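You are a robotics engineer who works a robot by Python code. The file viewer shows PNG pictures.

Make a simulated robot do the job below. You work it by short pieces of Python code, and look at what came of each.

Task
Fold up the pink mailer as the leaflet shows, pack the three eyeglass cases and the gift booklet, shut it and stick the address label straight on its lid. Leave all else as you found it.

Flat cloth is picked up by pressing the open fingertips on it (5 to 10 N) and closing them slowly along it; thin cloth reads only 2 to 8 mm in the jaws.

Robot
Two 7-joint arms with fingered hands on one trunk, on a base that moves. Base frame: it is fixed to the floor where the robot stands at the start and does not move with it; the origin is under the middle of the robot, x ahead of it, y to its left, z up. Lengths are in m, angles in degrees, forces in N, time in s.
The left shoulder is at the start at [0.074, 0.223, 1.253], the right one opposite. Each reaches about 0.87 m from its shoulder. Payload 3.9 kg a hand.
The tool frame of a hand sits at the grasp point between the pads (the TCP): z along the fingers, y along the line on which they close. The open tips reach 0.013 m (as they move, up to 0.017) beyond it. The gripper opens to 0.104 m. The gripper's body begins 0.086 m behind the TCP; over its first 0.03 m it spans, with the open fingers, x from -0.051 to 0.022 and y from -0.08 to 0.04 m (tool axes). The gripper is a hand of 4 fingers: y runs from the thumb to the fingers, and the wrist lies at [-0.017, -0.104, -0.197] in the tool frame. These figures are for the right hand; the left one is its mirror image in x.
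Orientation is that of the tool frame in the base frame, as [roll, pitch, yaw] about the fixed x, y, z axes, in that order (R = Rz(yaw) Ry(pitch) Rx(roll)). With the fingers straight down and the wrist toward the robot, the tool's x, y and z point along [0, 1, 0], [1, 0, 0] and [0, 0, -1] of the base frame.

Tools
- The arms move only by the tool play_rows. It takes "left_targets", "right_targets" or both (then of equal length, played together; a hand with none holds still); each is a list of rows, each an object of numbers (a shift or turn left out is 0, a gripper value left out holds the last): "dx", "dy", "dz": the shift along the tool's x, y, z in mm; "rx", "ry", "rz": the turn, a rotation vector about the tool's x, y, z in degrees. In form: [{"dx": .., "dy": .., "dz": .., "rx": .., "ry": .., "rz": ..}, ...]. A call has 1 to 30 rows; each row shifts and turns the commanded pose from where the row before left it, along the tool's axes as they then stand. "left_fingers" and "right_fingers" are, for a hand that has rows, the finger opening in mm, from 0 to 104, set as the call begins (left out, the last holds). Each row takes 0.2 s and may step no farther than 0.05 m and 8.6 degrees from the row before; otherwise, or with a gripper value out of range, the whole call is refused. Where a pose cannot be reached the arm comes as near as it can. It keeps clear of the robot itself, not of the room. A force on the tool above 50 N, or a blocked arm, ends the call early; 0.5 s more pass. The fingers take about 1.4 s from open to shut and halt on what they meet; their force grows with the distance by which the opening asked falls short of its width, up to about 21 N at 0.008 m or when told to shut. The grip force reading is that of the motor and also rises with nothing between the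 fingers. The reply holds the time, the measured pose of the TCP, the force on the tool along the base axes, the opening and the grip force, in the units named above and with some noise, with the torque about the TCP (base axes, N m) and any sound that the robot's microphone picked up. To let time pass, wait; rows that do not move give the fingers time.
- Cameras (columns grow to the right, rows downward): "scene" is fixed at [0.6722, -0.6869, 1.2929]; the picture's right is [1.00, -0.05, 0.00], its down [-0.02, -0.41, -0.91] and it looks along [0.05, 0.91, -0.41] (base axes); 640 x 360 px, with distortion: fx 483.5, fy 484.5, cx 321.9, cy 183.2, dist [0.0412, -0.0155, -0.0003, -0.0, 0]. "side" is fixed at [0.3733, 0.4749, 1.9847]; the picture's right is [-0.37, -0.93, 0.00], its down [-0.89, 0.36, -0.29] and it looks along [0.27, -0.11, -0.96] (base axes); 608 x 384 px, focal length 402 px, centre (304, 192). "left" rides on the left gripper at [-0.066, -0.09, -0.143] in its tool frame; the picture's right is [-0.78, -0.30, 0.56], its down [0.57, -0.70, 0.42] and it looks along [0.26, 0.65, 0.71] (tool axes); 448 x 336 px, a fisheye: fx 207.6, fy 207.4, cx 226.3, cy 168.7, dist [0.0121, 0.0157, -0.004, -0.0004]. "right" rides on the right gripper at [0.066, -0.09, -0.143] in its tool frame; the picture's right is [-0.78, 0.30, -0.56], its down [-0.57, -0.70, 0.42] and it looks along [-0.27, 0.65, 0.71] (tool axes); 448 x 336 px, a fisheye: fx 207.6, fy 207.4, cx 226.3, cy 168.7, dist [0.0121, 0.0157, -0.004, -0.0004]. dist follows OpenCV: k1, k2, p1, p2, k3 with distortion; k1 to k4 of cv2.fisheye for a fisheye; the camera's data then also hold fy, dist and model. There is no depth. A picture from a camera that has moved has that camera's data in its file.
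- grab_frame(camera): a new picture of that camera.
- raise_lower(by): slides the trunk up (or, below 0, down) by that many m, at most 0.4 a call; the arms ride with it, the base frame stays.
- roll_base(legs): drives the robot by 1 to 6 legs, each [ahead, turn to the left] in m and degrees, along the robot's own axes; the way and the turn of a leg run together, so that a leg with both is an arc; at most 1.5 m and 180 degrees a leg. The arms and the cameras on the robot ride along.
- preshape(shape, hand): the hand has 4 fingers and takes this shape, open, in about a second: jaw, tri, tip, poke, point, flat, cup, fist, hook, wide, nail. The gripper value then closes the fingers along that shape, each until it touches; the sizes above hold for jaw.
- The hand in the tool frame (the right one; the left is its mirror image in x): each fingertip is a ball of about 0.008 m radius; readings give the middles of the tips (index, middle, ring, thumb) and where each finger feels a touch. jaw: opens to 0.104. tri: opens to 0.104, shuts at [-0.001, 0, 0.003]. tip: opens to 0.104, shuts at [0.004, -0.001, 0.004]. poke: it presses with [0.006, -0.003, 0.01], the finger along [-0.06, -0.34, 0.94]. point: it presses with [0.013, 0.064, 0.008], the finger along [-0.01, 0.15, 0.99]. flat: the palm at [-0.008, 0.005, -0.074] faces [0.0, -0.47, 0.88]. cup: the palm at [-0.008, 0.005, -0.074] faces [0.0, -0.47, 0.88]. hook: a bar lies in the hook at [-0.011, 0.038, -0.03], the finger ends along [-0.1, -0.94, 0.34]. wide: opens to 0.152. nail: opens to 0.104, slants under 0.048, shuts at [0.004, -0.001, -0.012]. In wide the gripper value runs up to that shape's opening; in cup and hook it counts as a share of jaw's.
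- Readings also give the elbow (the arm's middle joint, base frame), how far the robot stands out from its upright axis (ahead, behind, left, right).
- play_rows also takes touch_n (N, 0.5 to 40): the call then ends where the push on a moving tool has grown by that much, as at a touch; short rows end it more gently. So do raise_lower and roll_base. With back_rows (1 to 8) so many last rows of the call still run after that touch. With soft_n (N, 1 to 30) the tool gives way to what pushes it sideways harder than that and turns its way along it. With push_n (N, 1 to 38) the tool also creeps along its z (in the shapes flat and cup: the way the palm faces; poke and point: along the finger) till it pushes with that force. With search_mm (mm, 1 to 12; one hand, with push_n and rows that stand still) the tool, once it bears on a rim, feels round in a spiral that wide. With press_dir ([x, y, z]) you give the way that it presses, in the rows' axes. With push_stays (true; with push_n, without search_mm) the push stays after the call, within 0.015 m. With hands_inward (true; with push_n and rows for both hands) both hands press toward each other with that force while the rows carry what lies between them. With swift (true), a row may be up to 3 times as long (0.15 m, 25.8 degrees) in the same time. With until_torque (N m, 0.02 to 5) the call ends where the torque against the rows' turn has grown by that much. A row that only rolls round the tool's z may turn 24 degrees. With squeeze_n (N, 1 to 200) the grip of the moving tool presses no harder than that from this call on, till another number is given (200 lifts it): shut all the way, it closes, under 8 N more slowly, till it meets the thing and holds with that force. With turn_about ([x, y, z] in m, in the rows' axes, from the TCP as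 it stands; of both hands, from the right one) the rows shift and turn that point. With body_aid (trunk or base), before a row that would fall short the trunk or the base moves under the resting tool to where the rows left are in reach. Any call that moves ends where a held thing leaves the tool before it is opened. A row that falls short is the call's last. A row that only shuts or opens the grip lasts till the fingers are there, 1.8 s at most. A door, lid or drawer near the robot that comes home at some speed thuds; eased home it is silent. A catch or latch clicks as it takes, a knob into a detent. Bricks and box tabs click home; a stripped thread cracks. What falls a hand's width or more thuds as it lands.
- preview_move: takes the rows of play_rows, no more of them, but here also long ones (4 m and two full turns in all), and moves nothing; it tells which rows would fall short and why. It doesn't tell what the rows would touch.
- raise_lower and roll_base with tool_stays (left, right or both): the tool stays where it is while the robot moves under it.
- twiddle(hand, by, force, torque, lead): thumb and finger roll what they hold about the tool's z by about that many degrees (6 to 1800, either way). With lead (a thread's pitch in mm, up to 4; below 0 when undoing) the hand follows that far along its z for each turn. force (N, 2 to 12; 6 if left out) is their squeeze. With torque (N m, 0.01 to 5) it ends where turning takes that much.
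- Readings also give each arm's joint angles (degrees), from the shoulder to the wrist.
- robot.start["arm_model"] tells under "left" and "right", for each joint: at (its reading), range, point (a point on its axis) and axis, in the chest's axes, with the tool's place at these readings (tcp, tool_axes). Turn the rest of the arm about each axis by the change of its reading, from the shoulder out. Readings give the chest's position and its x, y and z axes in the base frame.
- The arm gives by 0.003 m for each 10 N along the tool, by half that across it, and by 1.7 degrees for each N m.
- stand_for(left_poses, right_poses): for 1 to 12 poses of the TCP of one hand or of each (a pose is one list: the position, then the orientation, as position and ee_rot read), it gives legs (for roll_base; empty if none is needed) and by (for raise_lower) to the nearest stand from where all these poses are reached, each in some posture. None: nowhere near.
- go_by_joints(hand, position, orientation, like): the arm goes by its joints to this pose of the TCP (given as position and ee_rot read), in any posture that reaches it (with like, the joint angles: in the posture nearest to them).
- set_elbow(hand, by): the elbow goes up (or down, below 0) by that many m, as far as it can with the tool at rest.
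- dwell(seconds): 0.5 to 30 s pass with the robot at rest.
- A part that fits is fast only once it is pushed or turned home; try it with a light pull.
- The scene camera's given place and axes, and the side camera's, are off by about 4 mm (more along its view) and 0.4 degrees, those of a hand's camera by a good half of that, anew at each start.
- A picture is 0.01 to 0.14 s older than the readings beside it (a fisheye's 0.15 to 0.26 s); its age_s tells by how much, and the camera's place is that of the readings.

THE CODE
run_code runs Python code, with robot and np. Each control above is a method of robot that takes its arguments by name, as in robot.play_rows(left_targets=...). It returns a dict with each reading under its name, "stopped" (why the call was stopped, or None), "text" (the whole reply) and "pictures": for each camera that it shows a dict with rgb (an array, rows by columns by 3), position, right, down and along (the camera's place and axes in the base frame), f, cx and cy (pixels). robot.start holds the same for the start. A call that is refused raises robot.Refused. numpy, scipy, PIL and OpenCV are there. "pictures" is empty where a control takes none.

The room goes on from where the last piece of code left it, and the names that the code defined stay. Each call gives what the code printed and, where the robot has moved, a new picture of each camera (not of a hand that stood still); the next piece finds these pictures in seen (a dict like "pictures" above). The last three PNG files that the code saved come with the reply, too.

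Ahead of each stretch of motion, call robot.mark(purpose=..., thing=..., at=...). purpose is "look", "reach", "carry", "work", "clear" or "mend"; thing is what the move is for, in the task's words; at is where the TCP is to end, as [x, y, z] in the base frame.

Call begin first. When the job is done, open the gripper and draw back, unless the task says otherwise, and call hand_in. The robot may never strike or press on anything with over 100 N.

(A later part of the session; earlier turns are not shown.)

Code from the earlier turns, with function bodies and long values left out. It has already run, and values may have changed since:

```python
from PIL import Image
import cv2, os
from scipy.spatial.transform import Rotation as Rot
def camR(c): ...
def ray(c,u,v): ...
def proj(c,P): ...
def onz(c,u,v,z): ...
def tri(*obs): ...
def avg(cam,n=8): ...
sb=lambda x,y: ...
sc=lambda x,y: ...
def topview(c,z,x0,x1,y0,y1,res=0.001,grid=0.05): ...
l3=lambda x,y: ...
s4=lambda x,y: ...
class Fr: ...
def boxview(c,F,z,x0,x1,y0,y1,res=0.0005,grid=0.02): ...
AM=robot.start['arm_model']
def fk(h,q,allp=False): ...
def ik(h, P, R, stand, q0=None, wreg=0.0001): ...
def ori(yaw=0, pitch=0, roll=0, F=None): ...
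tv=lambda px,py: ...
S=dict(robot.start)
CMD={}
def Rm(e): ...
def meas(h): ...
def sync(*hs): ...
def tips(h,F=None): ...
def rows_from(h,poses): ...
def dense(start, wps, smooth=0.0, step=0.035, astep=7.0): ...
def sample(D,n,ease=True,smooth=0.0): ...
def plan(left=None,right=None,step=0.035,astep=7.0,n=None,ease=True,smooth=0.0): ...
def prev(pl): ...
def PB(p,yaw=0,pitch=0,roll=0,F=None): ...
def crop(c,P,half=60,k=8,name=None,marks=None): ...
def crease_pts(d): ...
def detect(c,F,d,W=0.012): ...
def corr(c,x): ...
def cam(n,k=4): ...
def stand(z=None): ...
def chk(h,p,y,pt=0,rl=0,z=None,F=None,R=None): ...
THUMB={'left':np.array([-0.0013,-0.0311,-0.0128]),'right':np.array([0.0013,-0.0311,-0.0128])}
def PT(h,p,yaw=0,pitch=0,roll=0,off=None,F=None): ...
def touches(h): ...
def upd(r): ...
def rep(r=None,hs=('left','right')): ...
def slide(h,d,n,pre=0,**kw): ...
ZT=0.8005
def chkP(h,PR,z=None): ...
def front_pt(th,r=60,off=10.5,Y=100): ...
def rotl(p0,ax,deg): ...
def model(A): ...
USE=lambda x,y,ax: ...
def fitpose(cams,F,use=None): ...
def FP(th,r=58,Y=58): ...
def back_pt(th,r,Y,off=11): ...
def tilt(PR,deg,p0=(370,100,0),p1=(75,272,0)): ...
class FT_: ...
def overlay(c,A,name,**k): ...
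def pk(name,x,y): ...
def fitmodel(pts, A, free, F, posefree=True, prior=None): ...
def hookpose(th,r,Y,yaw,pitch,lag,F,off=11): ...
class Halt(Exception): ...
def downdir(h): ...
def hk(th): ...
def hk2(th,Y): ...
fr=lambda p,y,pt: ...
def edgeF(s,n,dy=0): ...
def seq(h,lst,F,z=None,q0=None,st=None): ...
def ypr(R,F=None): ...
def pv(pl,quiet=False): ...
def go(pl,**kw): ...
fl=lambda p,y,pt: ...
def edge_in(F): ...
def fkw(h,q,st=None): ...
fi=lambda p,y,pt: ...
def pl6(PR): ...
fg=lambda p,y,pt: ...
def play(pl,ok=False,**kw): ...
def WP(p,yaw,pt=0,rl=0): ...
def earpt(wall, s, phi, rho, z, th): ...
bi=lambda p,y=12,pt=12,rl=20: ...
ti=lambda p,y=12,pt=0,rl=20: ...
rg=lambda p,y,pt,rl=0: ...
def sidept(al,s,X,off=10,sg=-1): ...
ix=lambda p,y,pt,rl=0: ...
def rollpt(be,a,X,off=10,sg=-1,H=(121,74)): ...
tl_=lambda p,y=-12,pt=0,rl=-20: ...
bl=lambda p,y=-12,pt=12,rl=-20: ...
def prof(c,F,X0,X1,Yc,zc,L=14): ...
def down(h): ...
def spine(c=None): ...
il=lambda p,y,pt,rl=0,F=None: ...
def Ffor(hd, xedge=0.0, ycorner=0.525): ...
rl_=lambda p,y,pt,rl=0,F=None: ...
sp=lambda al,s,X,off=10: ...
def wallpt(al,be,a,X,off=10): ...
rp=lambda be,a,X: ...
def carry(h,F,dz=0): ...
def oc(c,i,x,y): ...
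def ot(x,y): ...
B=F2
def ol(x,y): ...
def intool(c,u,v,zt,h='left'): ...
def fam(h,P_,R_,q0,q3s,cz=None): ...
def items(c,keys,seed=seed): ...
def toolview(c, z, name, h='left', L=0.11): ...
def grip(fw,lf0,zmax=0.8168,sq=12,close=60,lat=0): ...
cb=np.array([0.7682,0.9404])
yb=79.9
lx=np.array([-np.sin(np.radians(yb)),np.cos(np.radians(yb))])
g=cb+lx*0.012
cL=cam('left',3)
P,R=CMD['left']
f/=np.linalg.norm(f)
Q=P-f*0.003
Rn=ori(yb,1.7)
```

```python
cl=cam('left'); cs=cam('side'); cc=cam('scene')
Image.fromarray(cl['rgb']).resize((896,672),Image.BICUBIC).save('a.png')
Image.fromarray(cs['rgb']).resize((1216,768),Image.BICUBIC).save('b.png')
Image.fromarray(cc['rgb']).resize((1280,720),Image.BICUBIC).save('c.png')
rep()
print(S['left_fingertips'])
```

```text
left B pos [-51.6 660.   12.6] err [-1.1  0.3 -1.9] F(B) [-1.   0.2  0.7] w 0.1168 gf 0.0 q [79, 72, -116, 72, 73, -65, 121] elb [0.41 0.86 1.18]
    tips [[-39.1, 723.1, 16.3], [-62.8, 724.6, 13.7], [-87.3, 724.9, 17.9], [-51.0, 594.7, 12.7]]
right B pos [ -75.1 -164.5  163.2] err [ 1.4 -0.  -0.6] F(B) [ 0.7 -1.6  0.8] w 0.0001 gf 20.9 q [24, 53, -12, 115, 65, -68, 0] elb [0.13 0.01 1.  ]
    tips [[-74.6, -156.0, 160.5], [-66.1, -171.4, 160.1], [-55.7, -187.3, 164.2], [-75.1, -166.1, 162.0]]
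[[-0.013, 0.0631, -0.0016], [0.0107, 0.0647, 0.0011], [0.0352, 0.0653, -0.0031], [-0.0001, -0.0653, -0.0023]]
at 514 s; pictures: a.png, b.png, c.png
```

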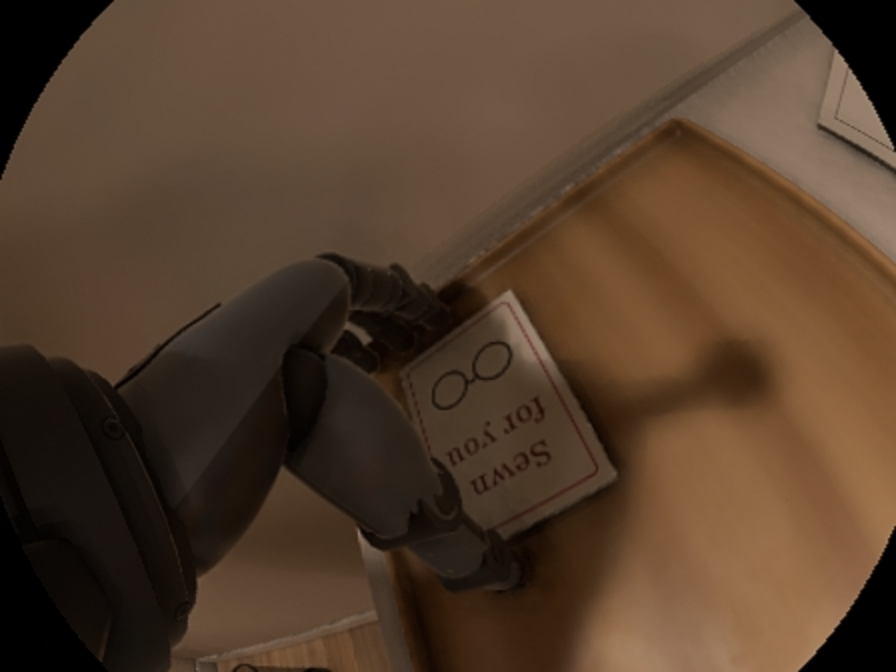

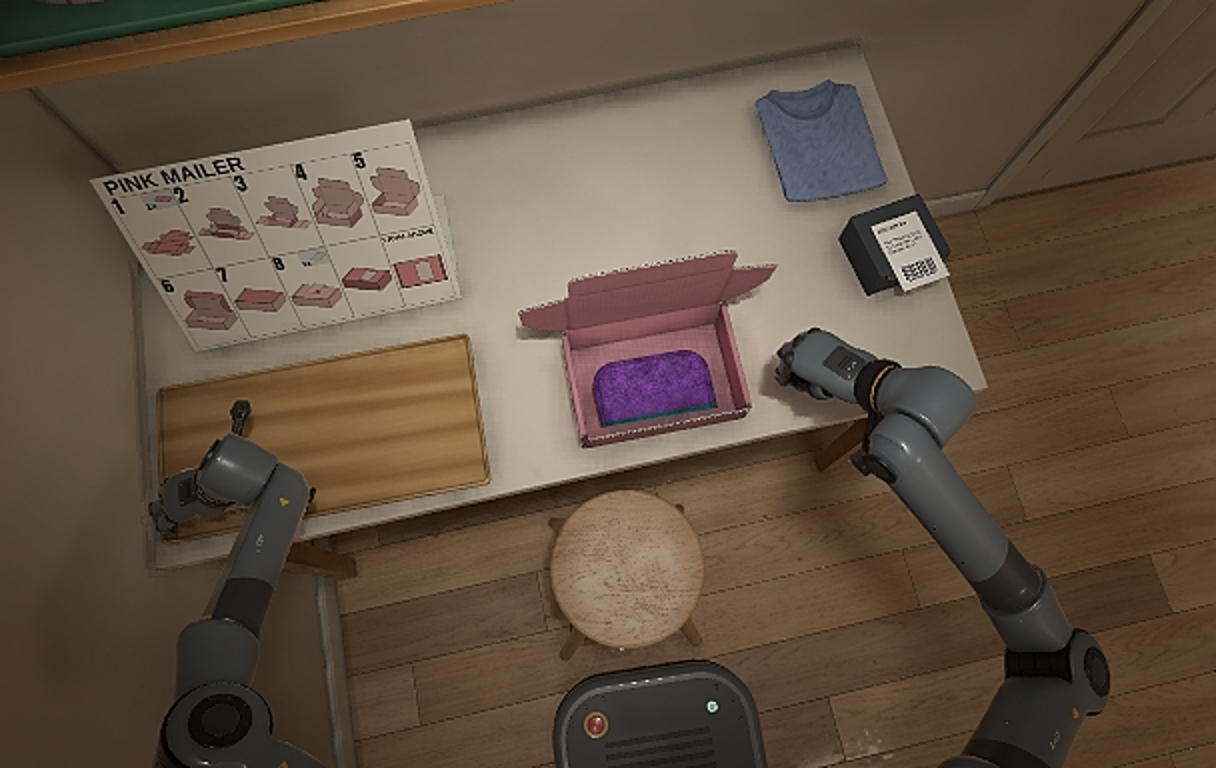

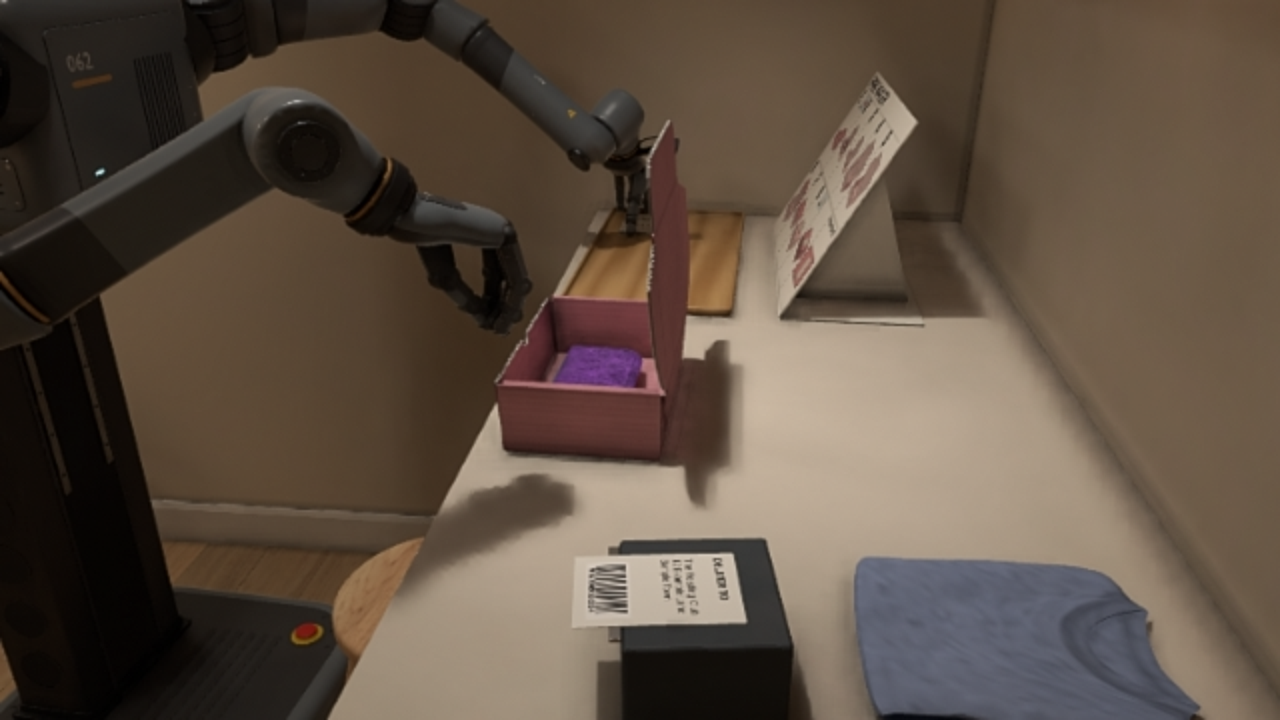

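```python
P,R=CMD['left']
robot.mark(purpose="reach",thing="gift booklet",at=[float(x) for x in P+[0,0,0.0015]])
r=play({'left':[(P+[0,0,0.0008],R),(P+[0,0,0.0015],R),(P+[0,0,0.0015],R),(P+[0,0,0.0015],R),(P+[0,0,0.0015],R)]},lf=92,squeeze_n=2.5,ok=True)
print(S['left_touch'])
```

```text
t 515.4 stopped: None
  | left_mean force: [-0.07, 0.02, 1.59]
  | left_touch: [[-0.0121, 0.052, 0.0083], [0.0111, 0.0516, 0.0076], -, [0.0004, -0.0538, 0.0046]]
  | right_mean force: [0.02, -0.31, 0.24]
  | left joints allow a turn about the tool's z of: [70.0, -30.0]
left B pos [-49.3 659.7  16.2] err [ 1.2 -0.   0.2] F(B) [-0.2  0.3  1.9] w 0.0941 gf 2.1 q [79, 72, -116, 72, 73, -65, 121] elb [0.41 0.86 1.18]
    tips [[-38.5, 714.8, 14.4], [-60.7, 718.4, 14.3], [-83.0, 711.6, 17.7], [-48.9, 600.9, 13.1]]
    touch(B) left [[-37.7, 712.1, 9.7], [-60.9, 711.5, 10.4], None, [-49.3, 606.1, 9.7]]
[[-0.0121, 0.052, 0.0083], [0.0111, 0.0516, 0.0076], None, [0.0004, -0.0538, 0.0046]]
at 515 s; pictures: scene, left, side
```

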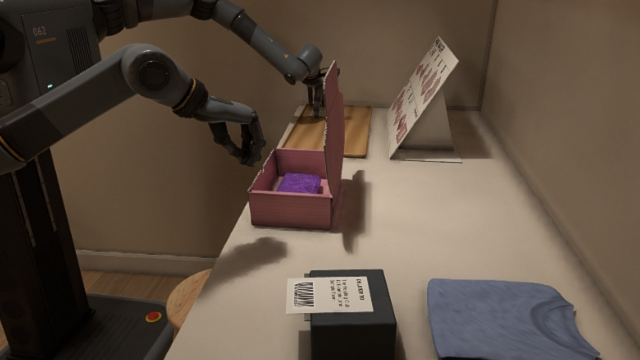

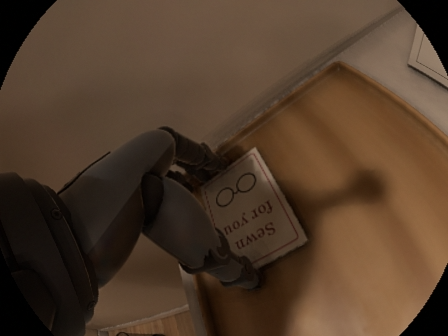

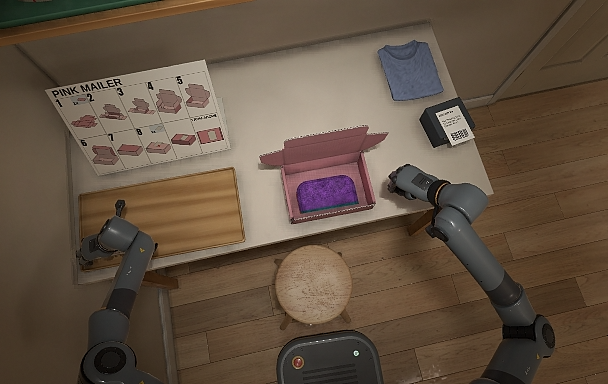

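```python
P,R=CMD['left']
robot.mark(purpose="carry",thing="gift booklet",at=[float(x) for x in P+[0,0,0.02]])
r=play({'left':[(P+[0,0,z/1000],R) for z in (1.5,3.5,6,10,15,20)]},ok=True)
print(S['left_touch'])
cl=cam('left'); Image.fromarray(cl['rgb']).resize((896,672),Image.BICUBIC).save('a.png')
```

```text
t 517.0 stopped: stopped in row 6 (left hand): the held thing left the tool; the commanded pose is now the measured one
  | left joints allow a turn about the tool's z of: [70.0, -30.0]
  | stopped in row 6 (left hand): the held thing left the tool; the commanded pose is now the measured one
left B pos [-47.9 661.2  27.1] err [0. 0. 0.] F(B) [0.1 0.5 0.3] w 0.0902 gf 0.2 q [80, 73, -115, 72, 73, -66, 120] elb [0.41 0.86 1.18]
    tips [[-36.9, 714.6, 24.9], [-58.8, 714.3, 25.3], [-81.6, 713.1, 28.5], [-47.5, 607.0, 22.0]]
Traceback (most recent call last):
  File "code207", line 4, in <module>
    print(S['left_touch'])
          ~^^^^^^^^^^^^^^
KeyError: 'left_touch'
at 517 s; pictures: scene, left, side
```

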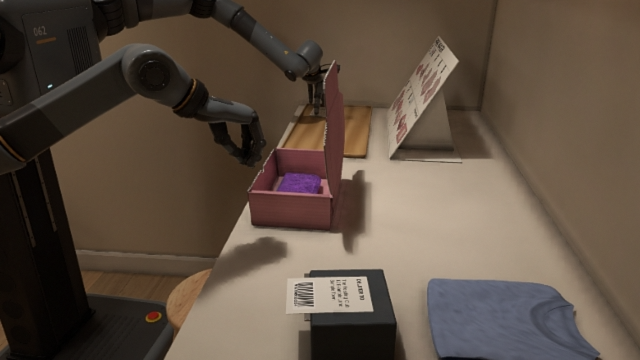

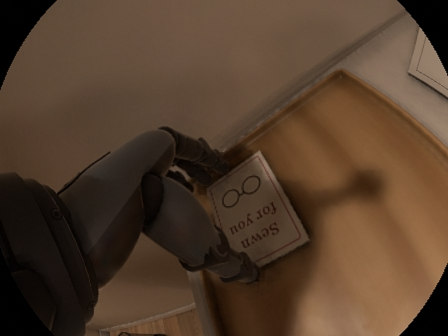

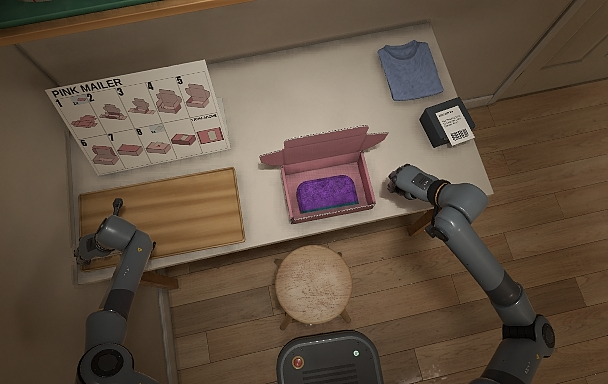

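```python
cl=cam('left',12); cr=cam('right',12)
T=tips('left')
a,_=crop(cl,T[3],half=40,k=10); b,_=crop(cl,T[0],half=40,k=10)
TR=tips('right'); c_,_=crop(cr,TR[3],half=40,k=10)
Image.fromarray(np.hstack([a,b])).save('a.png'); Image.fromarray(c_).save('c.png')
im=topview(cl,0.809,0.68,0.90,0.80,1.06,res=0.00025,grid=0.02); im=(255*(im/255.)**0.75).astype(np.uint8); Image.fromarray(im).save('b.png')
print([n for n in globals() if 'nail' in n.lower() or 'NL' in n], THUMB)
```

```text
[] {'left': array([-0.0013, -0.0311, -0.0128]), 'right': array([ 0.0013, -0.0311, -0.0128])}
at 517 s; pictures: a.png, c.png, b.png
```

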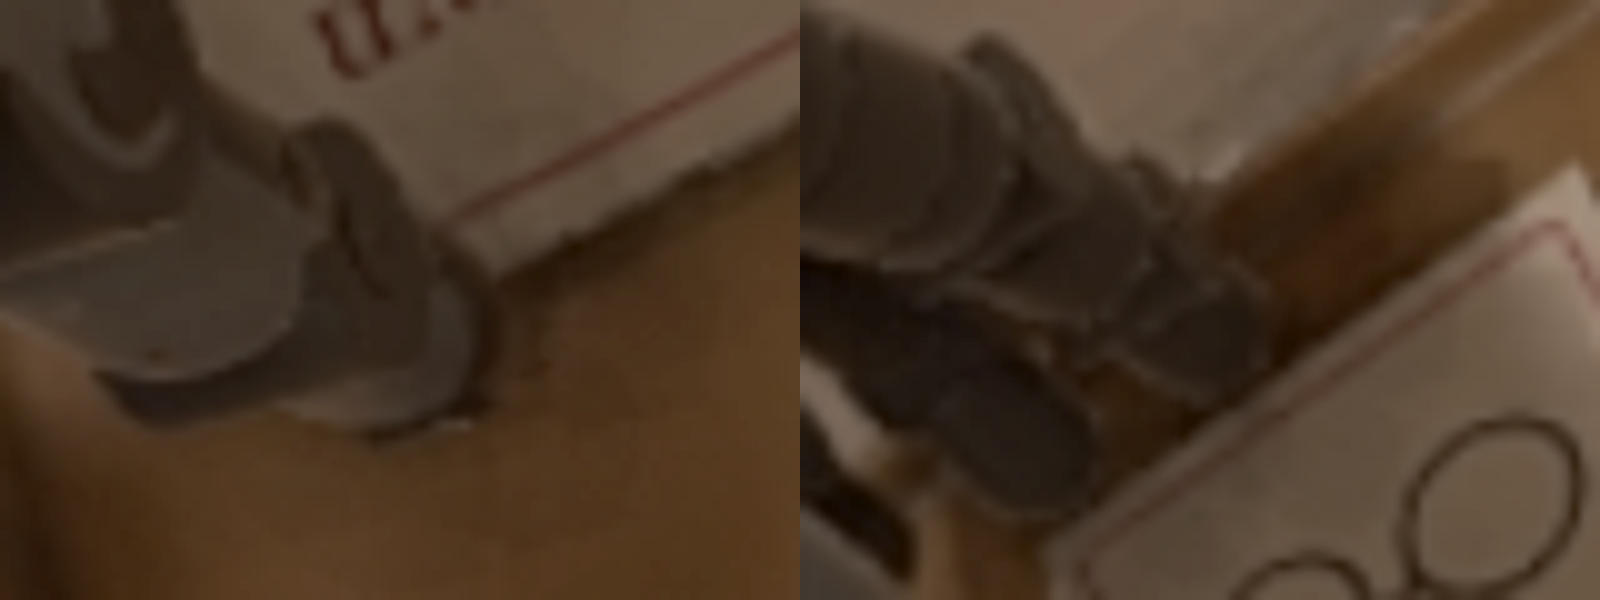

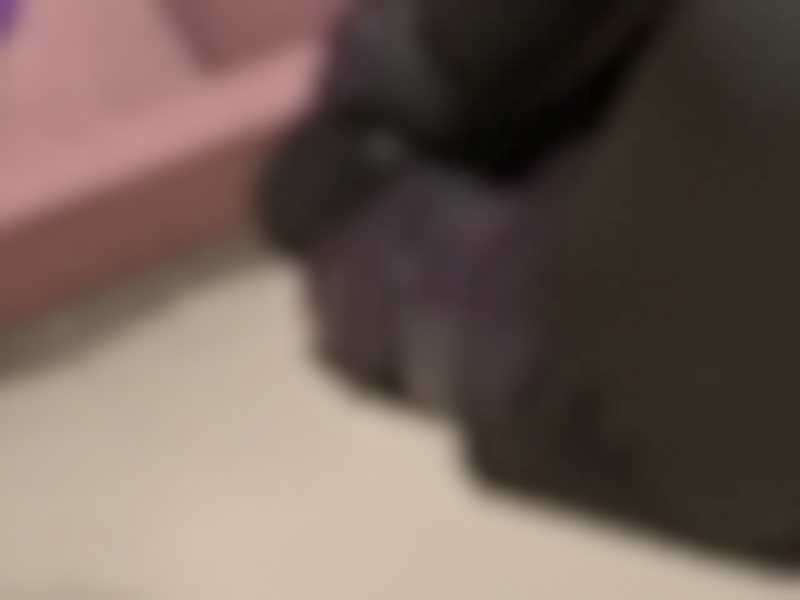

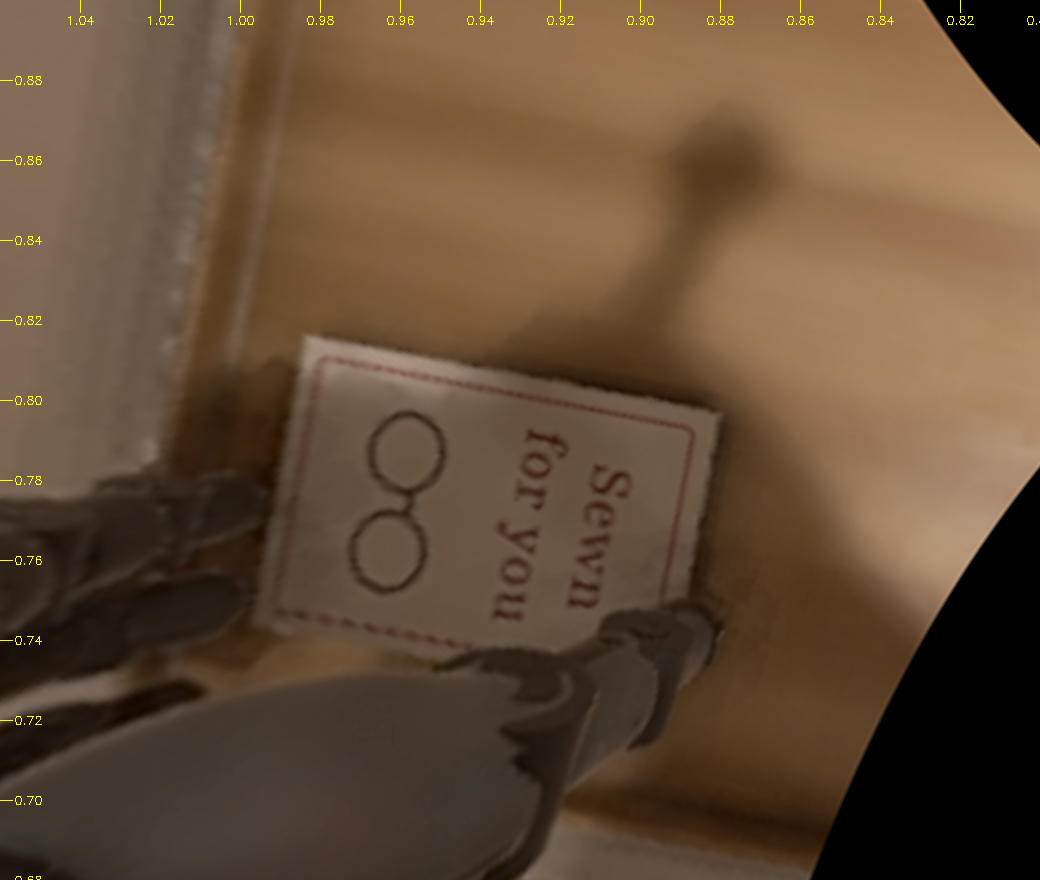

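```python
KC=np.array([0.797,0.880]); hd=79.6
def uv_(hd): a=np.radians(hd); return np.array([np.cos(a),np.sin(a)]),np.array([-np.sin(a),np.cos(a)])
u_,v_=uv_(hd); dg=(u_+v_)/2**.5
sync('left'); P,R=CMD['left']
Q=KC+dg*0.010
robot.mark(purpose="mend",thing="gift booklet",at=[float(Q[0]),float(Q[1]),0.855])
pl=plan(left=[(P+[0,-0.005,0.015],R),WP([Q[0],Q[1],0.855],hd-45,0)])
print(pv(pl))
print(seq('left',[],B) if False else '')
```

```text
8 rows; every row is in reach
True
at 517 s; pictures: scene, side
```

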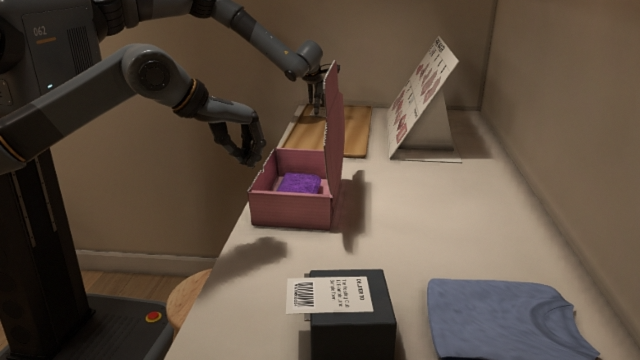

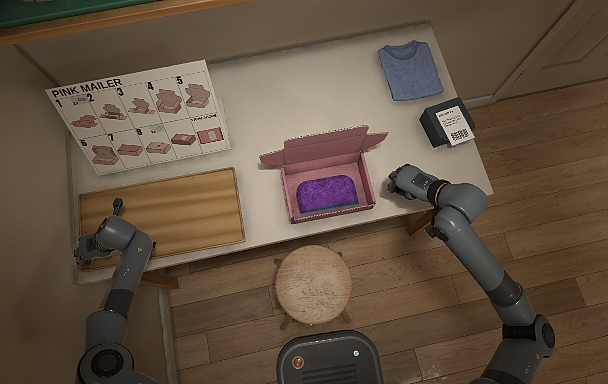

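```python
r=go(pl,show=False)
r=robot.preshape(shape='nail',hand='left'); upd(r)
r=go(plan(left=[WP([Q[0],Q[1],0.825],hd-45,0)],n=4),lf=48,squeeze_n=6)
print(S['left_fingertips'])
cl=cam('left',12)
T=tips('left')
a,_=crop(cl,(T[3]+T[0])/2,half=70,k=8,name='a.png')
im=topview(cl,0.809,0.68,0.90,0.80,1.06,res=0.00025,grid=0.02); im=(255*(im/255.)**0.75).astype(np.uint8); Image.fromarray(im).save('b.png')
```

```text
t 521.1 stopped: None
  | left joints allow a turn about the tool's z of: [30.0, -70.0]
left B pos [ -6.5 614.9  25.8] err [-0.9 -1.6  1.3] F(B) [0.7 0.2 0.5] w 0.0532 gf 1.8 q [80, 80, -115, 81, 62, -40, 90] elb [0.38 0.88 1.18]
    tips [[24.2, 630.8, 34.3], [-17.9, 620.5, 71.9], [-32.1, 631.2, 79.4], [-29.5, 590.1, 34.4]]
[[-0.0106, 0.0329, -0.0085], [0.0121, -0.0041, -0.0461], [0.0297, -0.0064, -0.0536], [-0.001, -0.0338, -0.0086]]
at 521 s; pictures: scene, left, side, a.png, b.png
```

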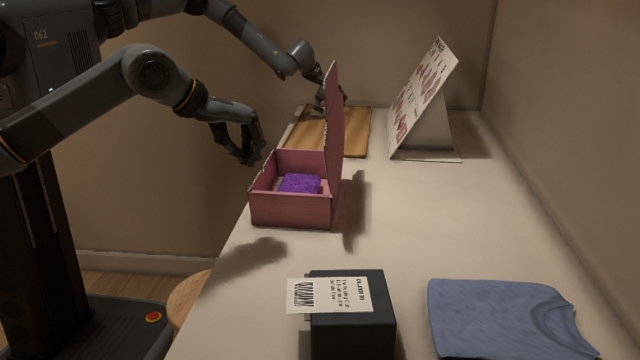

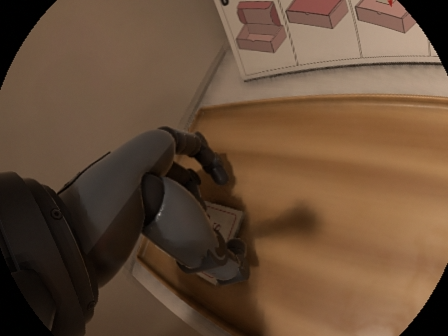

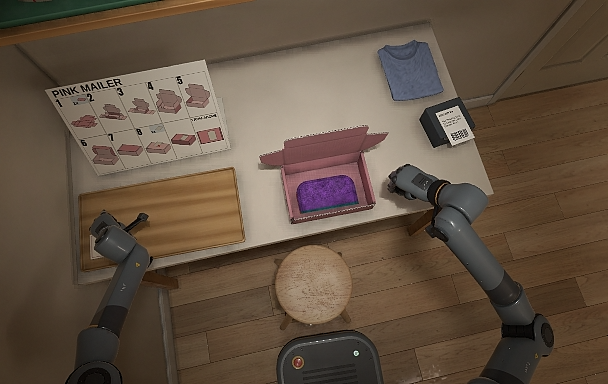

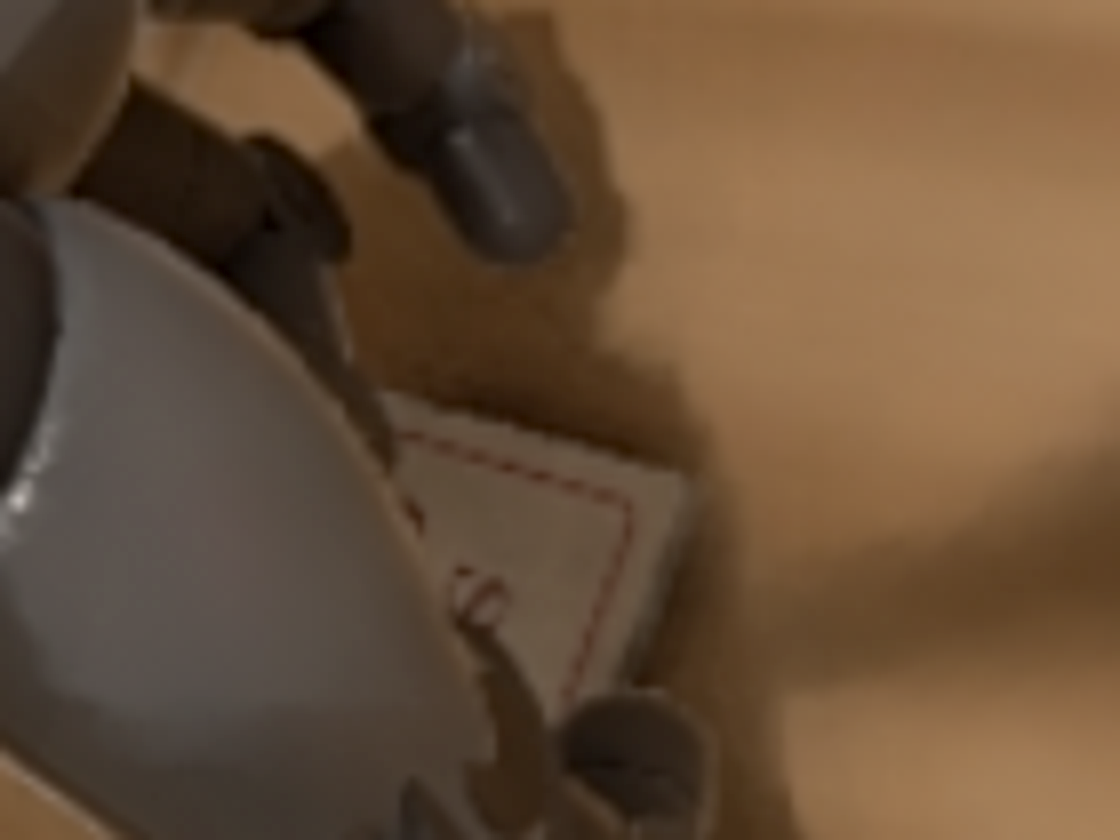

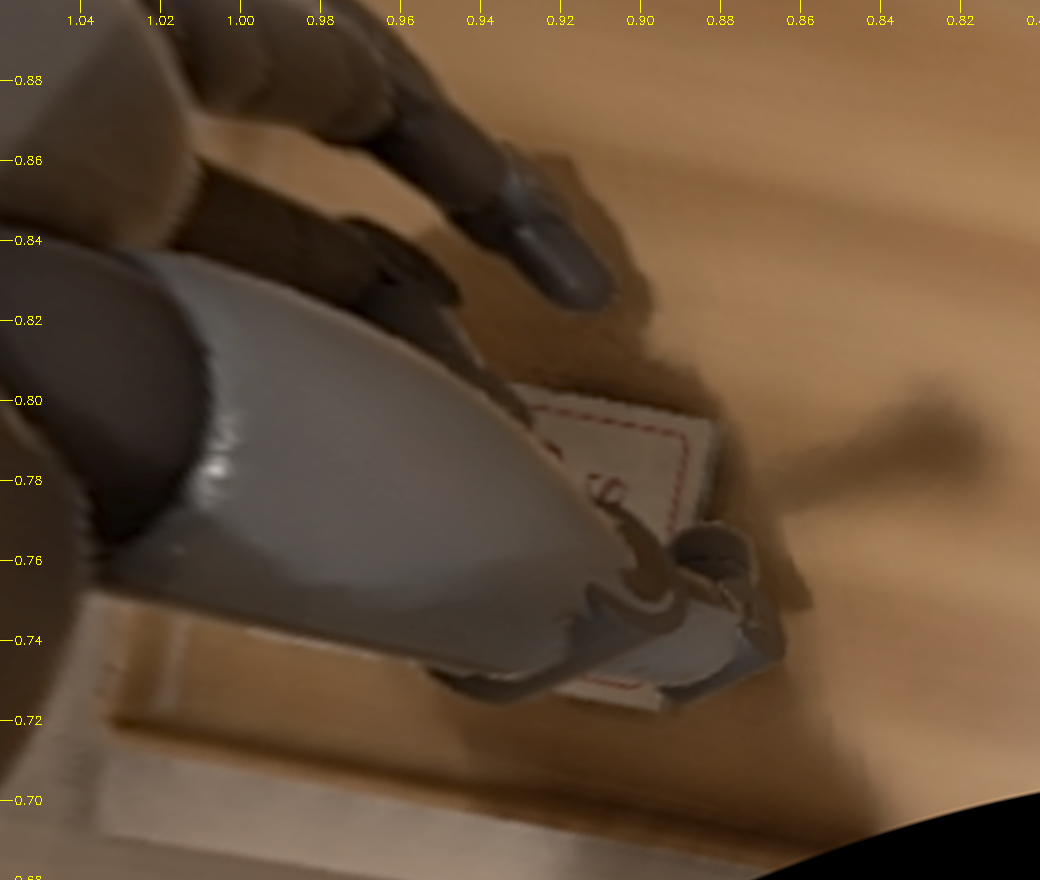

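```python
Q=KC+dg*0.020; YW=hd-45+8
robot.mark(purpose="reach",thing="gift booklet",at=[float(Q[0]),float(Q[1]),0.805])
r=go(plan(left=[WP([Q[0],Q[1],0.817],YW,0),WP([Q[0],Q[1],0.809],YW,0)],n=4),show=False)
r=play({'left':[CMD['left']]*4},push_n=3,ok=True)
print(S['left_fingertips'],S.get('left_touch'))
cl=cam('left',12); T=tips('left')
a,_=crop(cl,(T[3]+T[0])/2,half=70,k=8,name='a.png')
```

```text
t 523.4 stopped: None
  | left_mean force: [0.2, -0.12, 0.21]
  | right_mean force: [-0.06, -0.09, -0.09]
  | left joints allow a turn about the tool's z of: [30.0, -60.0]
left B pos [-12.7 623.1   3.9] err [0. 0. 0.] F(B) [0.8 0.9 0. ] w 0.0479 gf 0.1 q [77, 78, -114, 78, 61, -44, 98] elb [0.39 0.88 1.17]
    tips [[13.7, 641.4, 15.7], [-23.3, 627.6, 49.5], [-40.5, 635.9, 57.4], [-31.3, 596.3, 16.6]]
[[-0.0104, 0.0304, -0.0118], [0.011, -0.0028, -0.0456], [0.0297, -0.0064, -0.0536], [-0.0011, -0.0326, -0.0126]] None
at 523 s; pictures: scene, left, side, a.png
```

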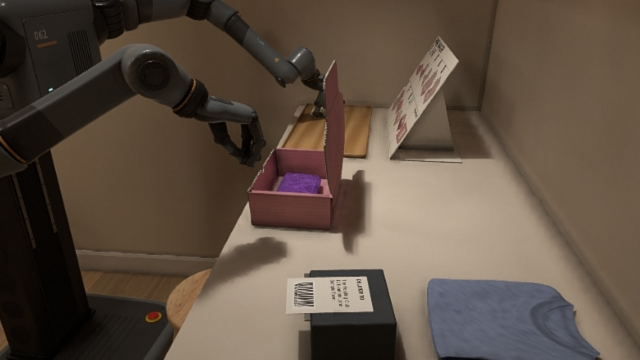

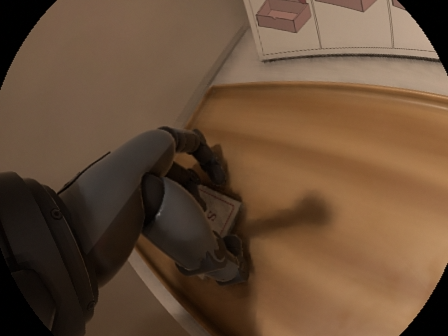

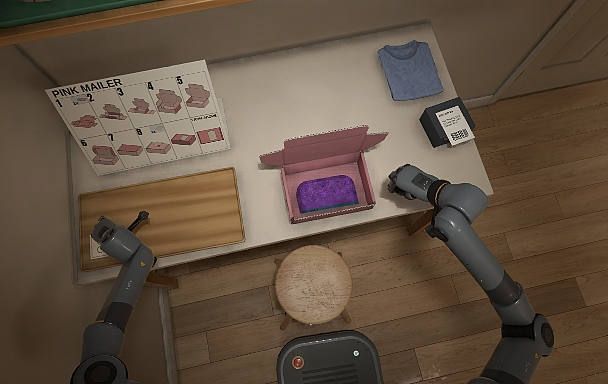

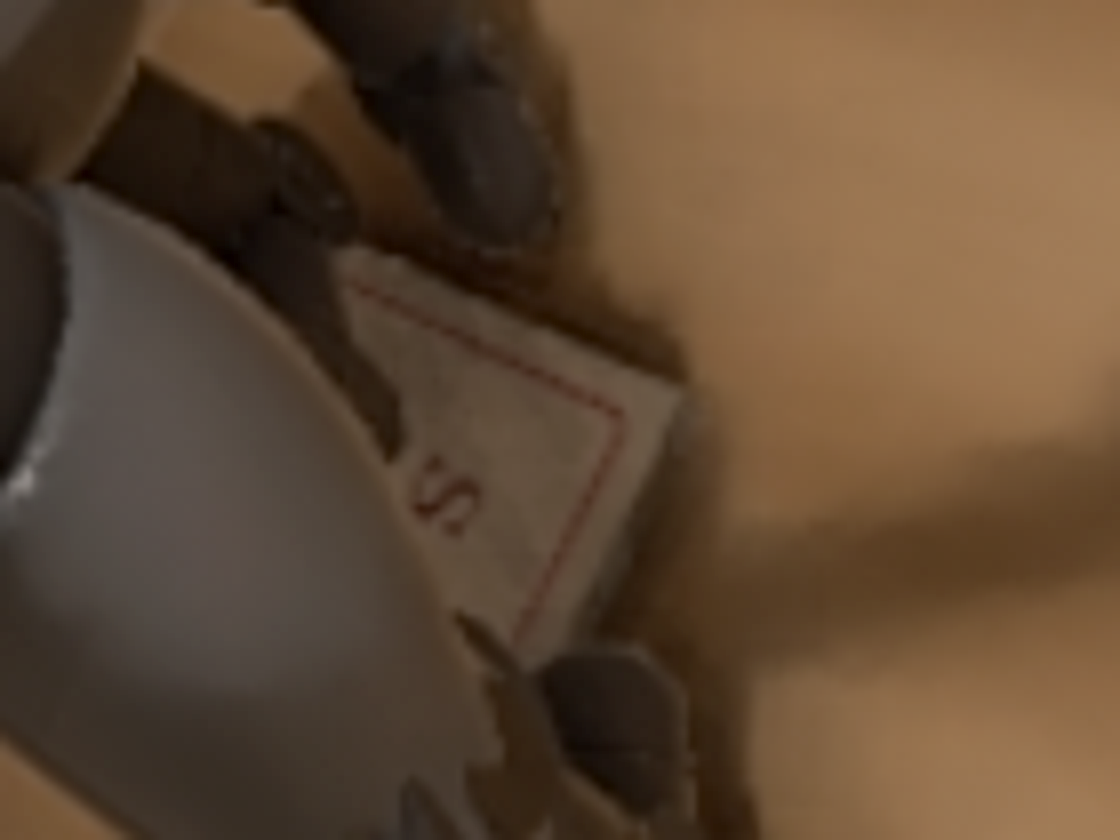

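```python
r=play({'left':[CMD['left']]*5},push_n=3,ok=True)
print(S['left_fingertips'],S.get('left_touch'))
cl=cam('left',12); T=tips('left')
a,_=crop(cl,(T[3]+T[0])/2,half=70,k=8,name='a.png')
```

```text
t 524.6 stopped: None
  | left_mean force: [0.08, 0.18, 0.72]
  | left_touch: [[-0.0138, 0.0265, -0.0042], -, -, [-0.0068, -0.0277, -0.0046]]
  | right_mean force: [-0.02, -0.02, -0.2]
  | left joints allow a turn about the tool's z of: [30.0, -60.0]
left B pos [-12.7 624.    0.6] err [0. 0. 0.] F(B) [-0.5  0.   4.1] w 0.0479 gf 0.1 q [77, 77, -114, 78, 61, -43, 99] elb [0.39 0.87 1.17]
    tips [[13.7, 642.2, 12.5], [-23.4, 628.4, 46.1], [-40.6, 636.7, 54.0], [-31.2, 597.1, 13.2]]
    touch(B) left [[14.2, 637.1, 4.9], None, None, [-23.7, 597.7, 5.2]]
[[-0.0104, 0.0304, -0.0118], [0.011, -0.0028, -0.0456], [0.0297, -0.0064, -0.0536], [-0.0011, -0.0326, -0.0126]] [[-0.0138, 0.0265, -0.0042], None, None, [-0.0068, -0.0277, -0.0046]]
at 525 s; pictures: scene, left, side, a.png
```

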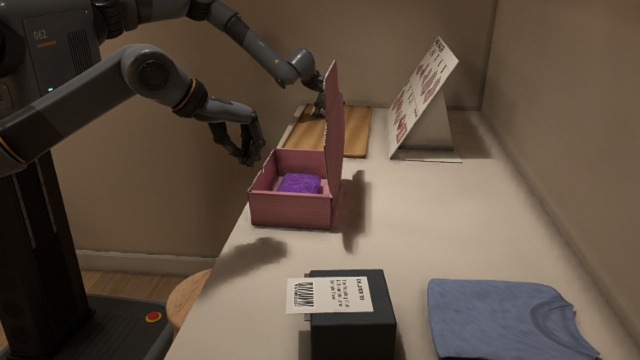

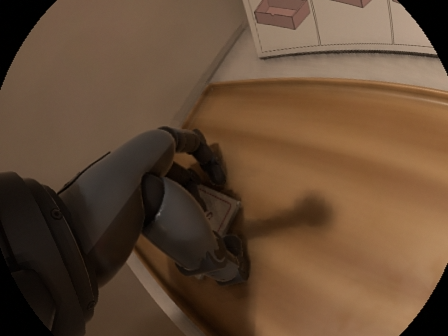

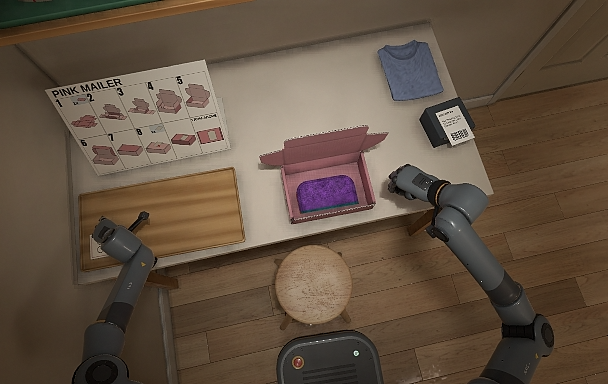

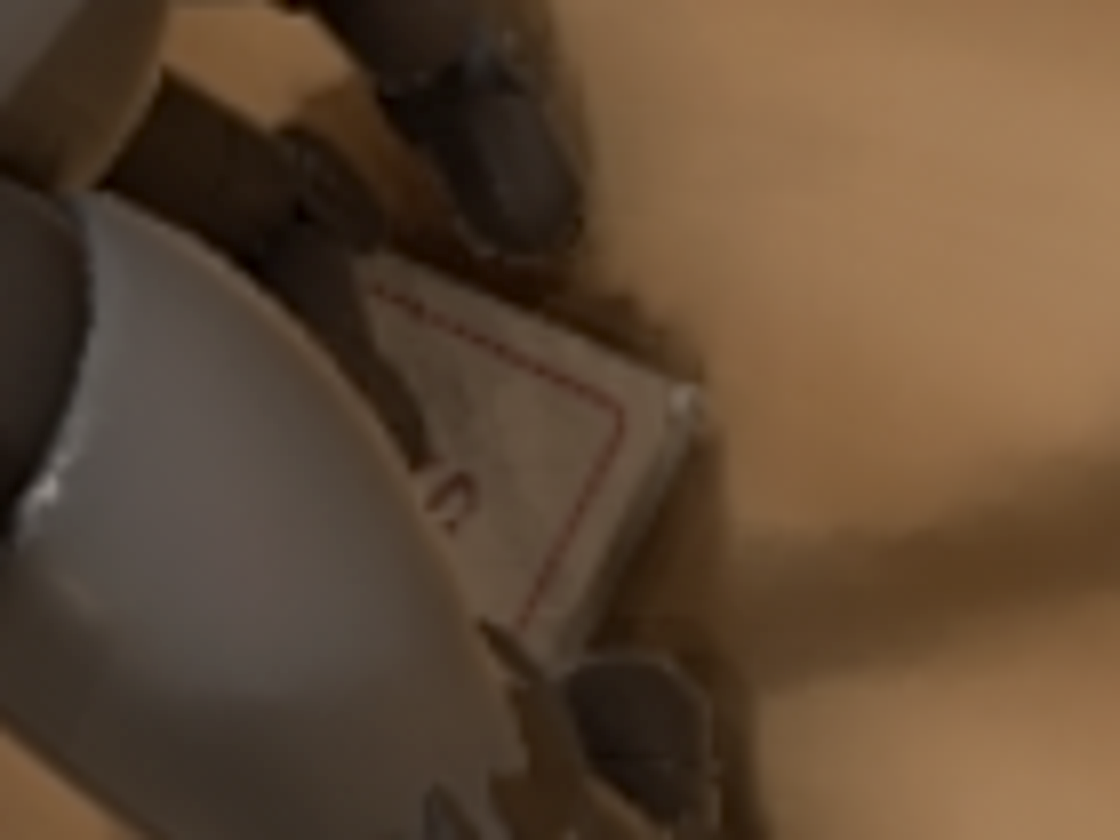

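```python
cl=cam('left',16); T=tips('left')
a,(x0,y0,k)=crop(cl,T[3],half=24,k=22); a=np.clip((a.astype(float)-20)*2.2,0,255).astype(np.uint8)
b,(x1,y1,k1)=crop(cl,T[0],half=24,k=22); b=np.clip((b.astype(float)-20)*2.2,0,255).astype(np.uint8)
P,R=meas('left')
for im,(xx,yy),t in ((a,(x0,y0),T[3]),(b,(x1,y1),T[0])):
    for d,col in (((0,0,0),(0,255,0)),((0,0,8),(255,255,0)),((-8,0,8),(255,0,0)),((0,8,8),(0,128,255)),((0,-8,8),(0,255,255))):
        m=proj(cl,t+R@np.array(d)/1000)[0]; cv2.drawMarker(im,(int((m[0]-xx+.5)*22),int((m[1]-yy+.5)*22)),col,cv2.MARKER_CROSS,14,1)
Image.fromarray(a).save('a.png'); Image.fromarray(b).save('b.png'); print(x0,y0,x1,y1)
```

```text
206 224 193 157
at 525 s; pictures: a.png, b.png
```

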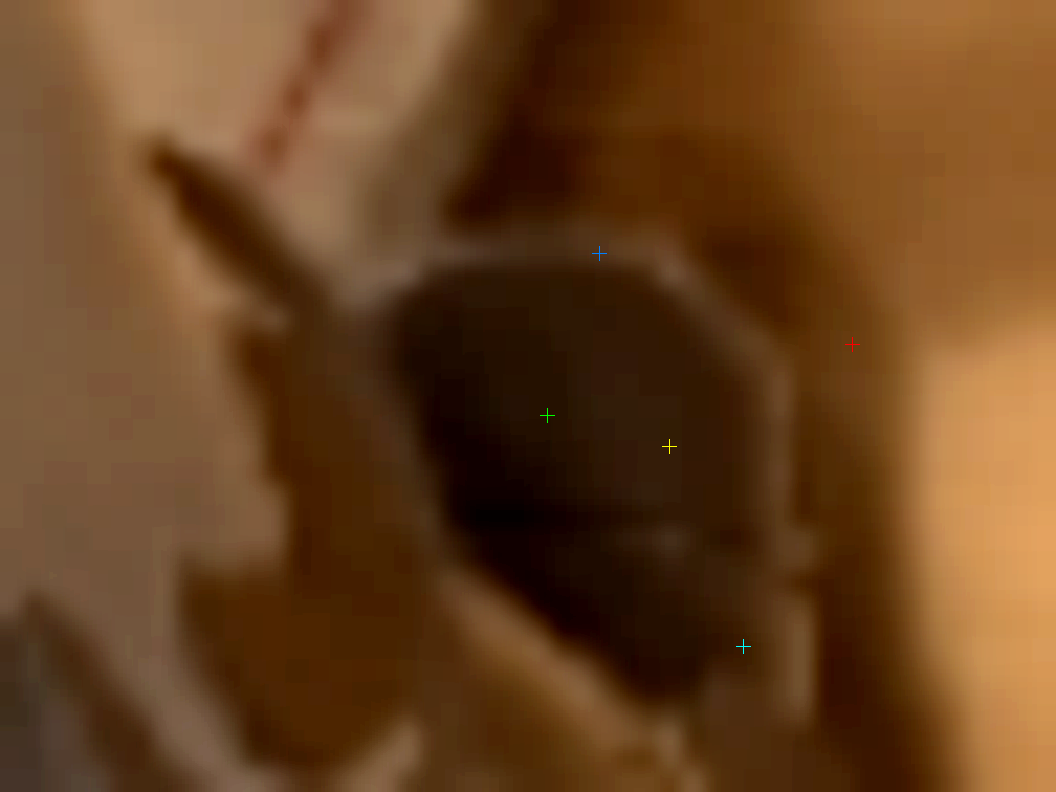

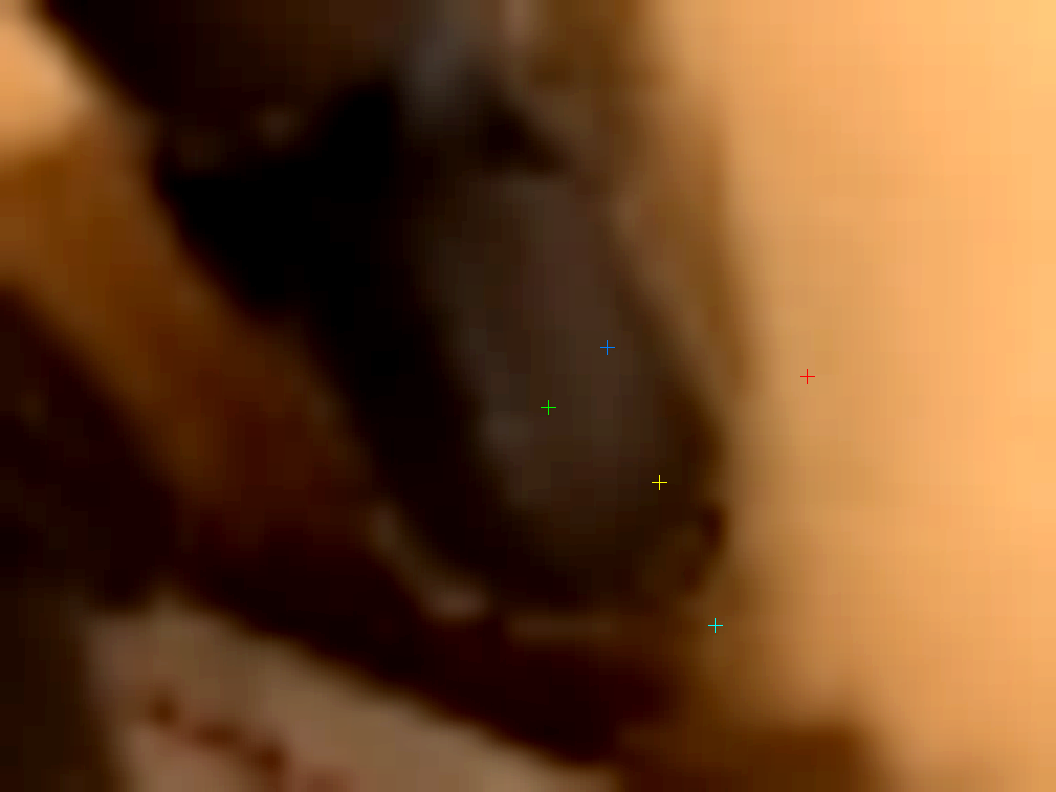

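```python
TN=np.array([-0.0011,-0.0326,-0.0126]); IN=np.array([-0.0104,0.0304,-0.0118])
uh=78.7; U2,V2=uv_(uh); U=np.r_[U2,0]; V=np.r_[V2,0]; ZF=ZT+0.0044
EC=KC+v_*0.0365
rimpt=np.array([0.816,1.001]); O=np.r_[EC+U2*((rimpt-EC)@U2),ZF]; print('O',O,'dist',(rimpt-EC)@U2)
def Rf(p,yw=93): return Rot.from_rotvec(-V*np.radians(p)).as_matrix()@ori(yw,0,0)
def TP(c,p,yw=93):
    R=Rf(p,yw); return (O+U*c[0]/1000+np.array([0,0,c[1]/1000])-R@TN,R)
LB=104.5; TB=4.5
def ball(be,p,p0=9,ins=0,h=None):
    g=np.radians(be+p-p0); b=np.radians(be)
    if h is None: h=max(9.5*np.cos(g)-7*np.sin(g),-8)
    d=(h-TB) if h>TB else (h if h<0 else 0)
    s=LB+np.sqrt(max(64-d*d,0))-ins
    return np.array([-TB*np.sin(b),0])+s*np.array([-np.cos(b),np.sin(b)])+h*np.array([np.sin(b),np.cos(b)])
print(Rf(20)[:,1],Rf(20)[:,2])
for yw in (93,85,79):
  print(yw); seq('left',[TP((-135,10),9,yw)]+[TP(ball(be,p),p,yw) for be,p in ((0,9),(15,18),(30,27),(45,35),(60,42))],B,q0=S['left_joint angles'])
print(AM['left']['range'])
```

```text
O [0.7852 1.0072 0.8049] dist 0.12295066750662936
[-0.0638  0.9413  0.3314] [ 0.067   0.3354 -0.9397]
93
l [-44. 630.   7.] q [  78.   64. -113.   68.   73.  -79.  135.] 0.0 0.0 elb [0.43 0.83 1.15]
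l [-44. 654.   6.] q [  76.   64. -113.   64.   73.  -76.  132.] 0.0 0.0 elb [0.43 0.83 1.15]
l [-44. 658.  37.] q [  79.   64. -116.   68.   67.  -82.  138.] 0.0 0.0 elb [0.43 0.83 1.16]
l [-44. 667.  65.] q [  81.   64. -119.   69.   62.  -87.  141.] 0.0 0.0 elb [0.43 0.82 1.16]
l [-43. 681.  89.] q [  82.   63. -122.   69.   57.  -91.  143.] 0.0 0.0 elb [0.44 0.82 1.16]
l [-43. 700. 105.] q [  81.   62. -125.   66.   54.  -92.  145.] 0.0 0.0 elb [0.44 0.82 1.16]
85
l [-39. 631.   7.] q [  78.   66. -114.   71.   69.  -75.  131.] 0.0 0.0 elb [0.43 0.84 1.16]
l [-39. 655.   7.] q [  77.   66. -114.   67.   69.  -72.  128.] 0.0 0.0 elb [0.43 0.84 1.15]
l [-39. 659.  37.] q [  80.   67. -117.   71.   63.  -79.  133.] 0.0 0.0 elb [0.43 0.84 1.16]
l [-39. 668.  65.] q [  81.   66. -120.   72.   57.  -84.  137.] 0.0 0.0 elb [0.43 0.83 1.17]
l [-39. 681.  89.] q [  82.   65. -123.   72.   53.  -88.  138.] 0.0 0.0 elb [0.43 0.83 1.17]
l [-39. 701. 106.] q [  82.   64. -125.   69.   49.  -90.  139.] 0.0 0.0 elb [0.43 0.83 1.16]
79
l [-36. 631.   7.] q [  78.   68. -115.   74.   65.  -72.  128.] 0.0 0.0 elb [0.42 0.84 1.16]
l [-36. 656.   7.] q [  77.   68. -115.   70.   66.  -69.  125.] 0.0 0.0 elb [0.42 0.84 1.16]
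l [-36. 659.  37.] q [  80.   68. -117.   73.   59.  -76.  130.] 0.0 0.0 elb [0.42 0.84 1.17]
l [-36. 668.  65.] q [  82.   68. -120.   75.   54.  -82.  133.] 0.0 0.0 elb [0.42 0.84 1.17]
l [-36. 681.  89.] q [  83.   67. -123.   74.   49.  -86.  134.] 0.0 0.0 elb [0.43 0.84 1.17]
l [-35. 701. 106.] q [  82.   66. -125.   71.   45.  -88.  135.] 0.0 0.0 elb [0.43 0.83 1.17]
[[-66.0, 170.0], [-23.0, 147.0], [-147.0, 147.0], [2.0, 144.0], [-164.0, 164.0], [-115.0, 115.0], [-172.0, 172.0]]
at 525 s; pictures: none, as the robot has not moved
```

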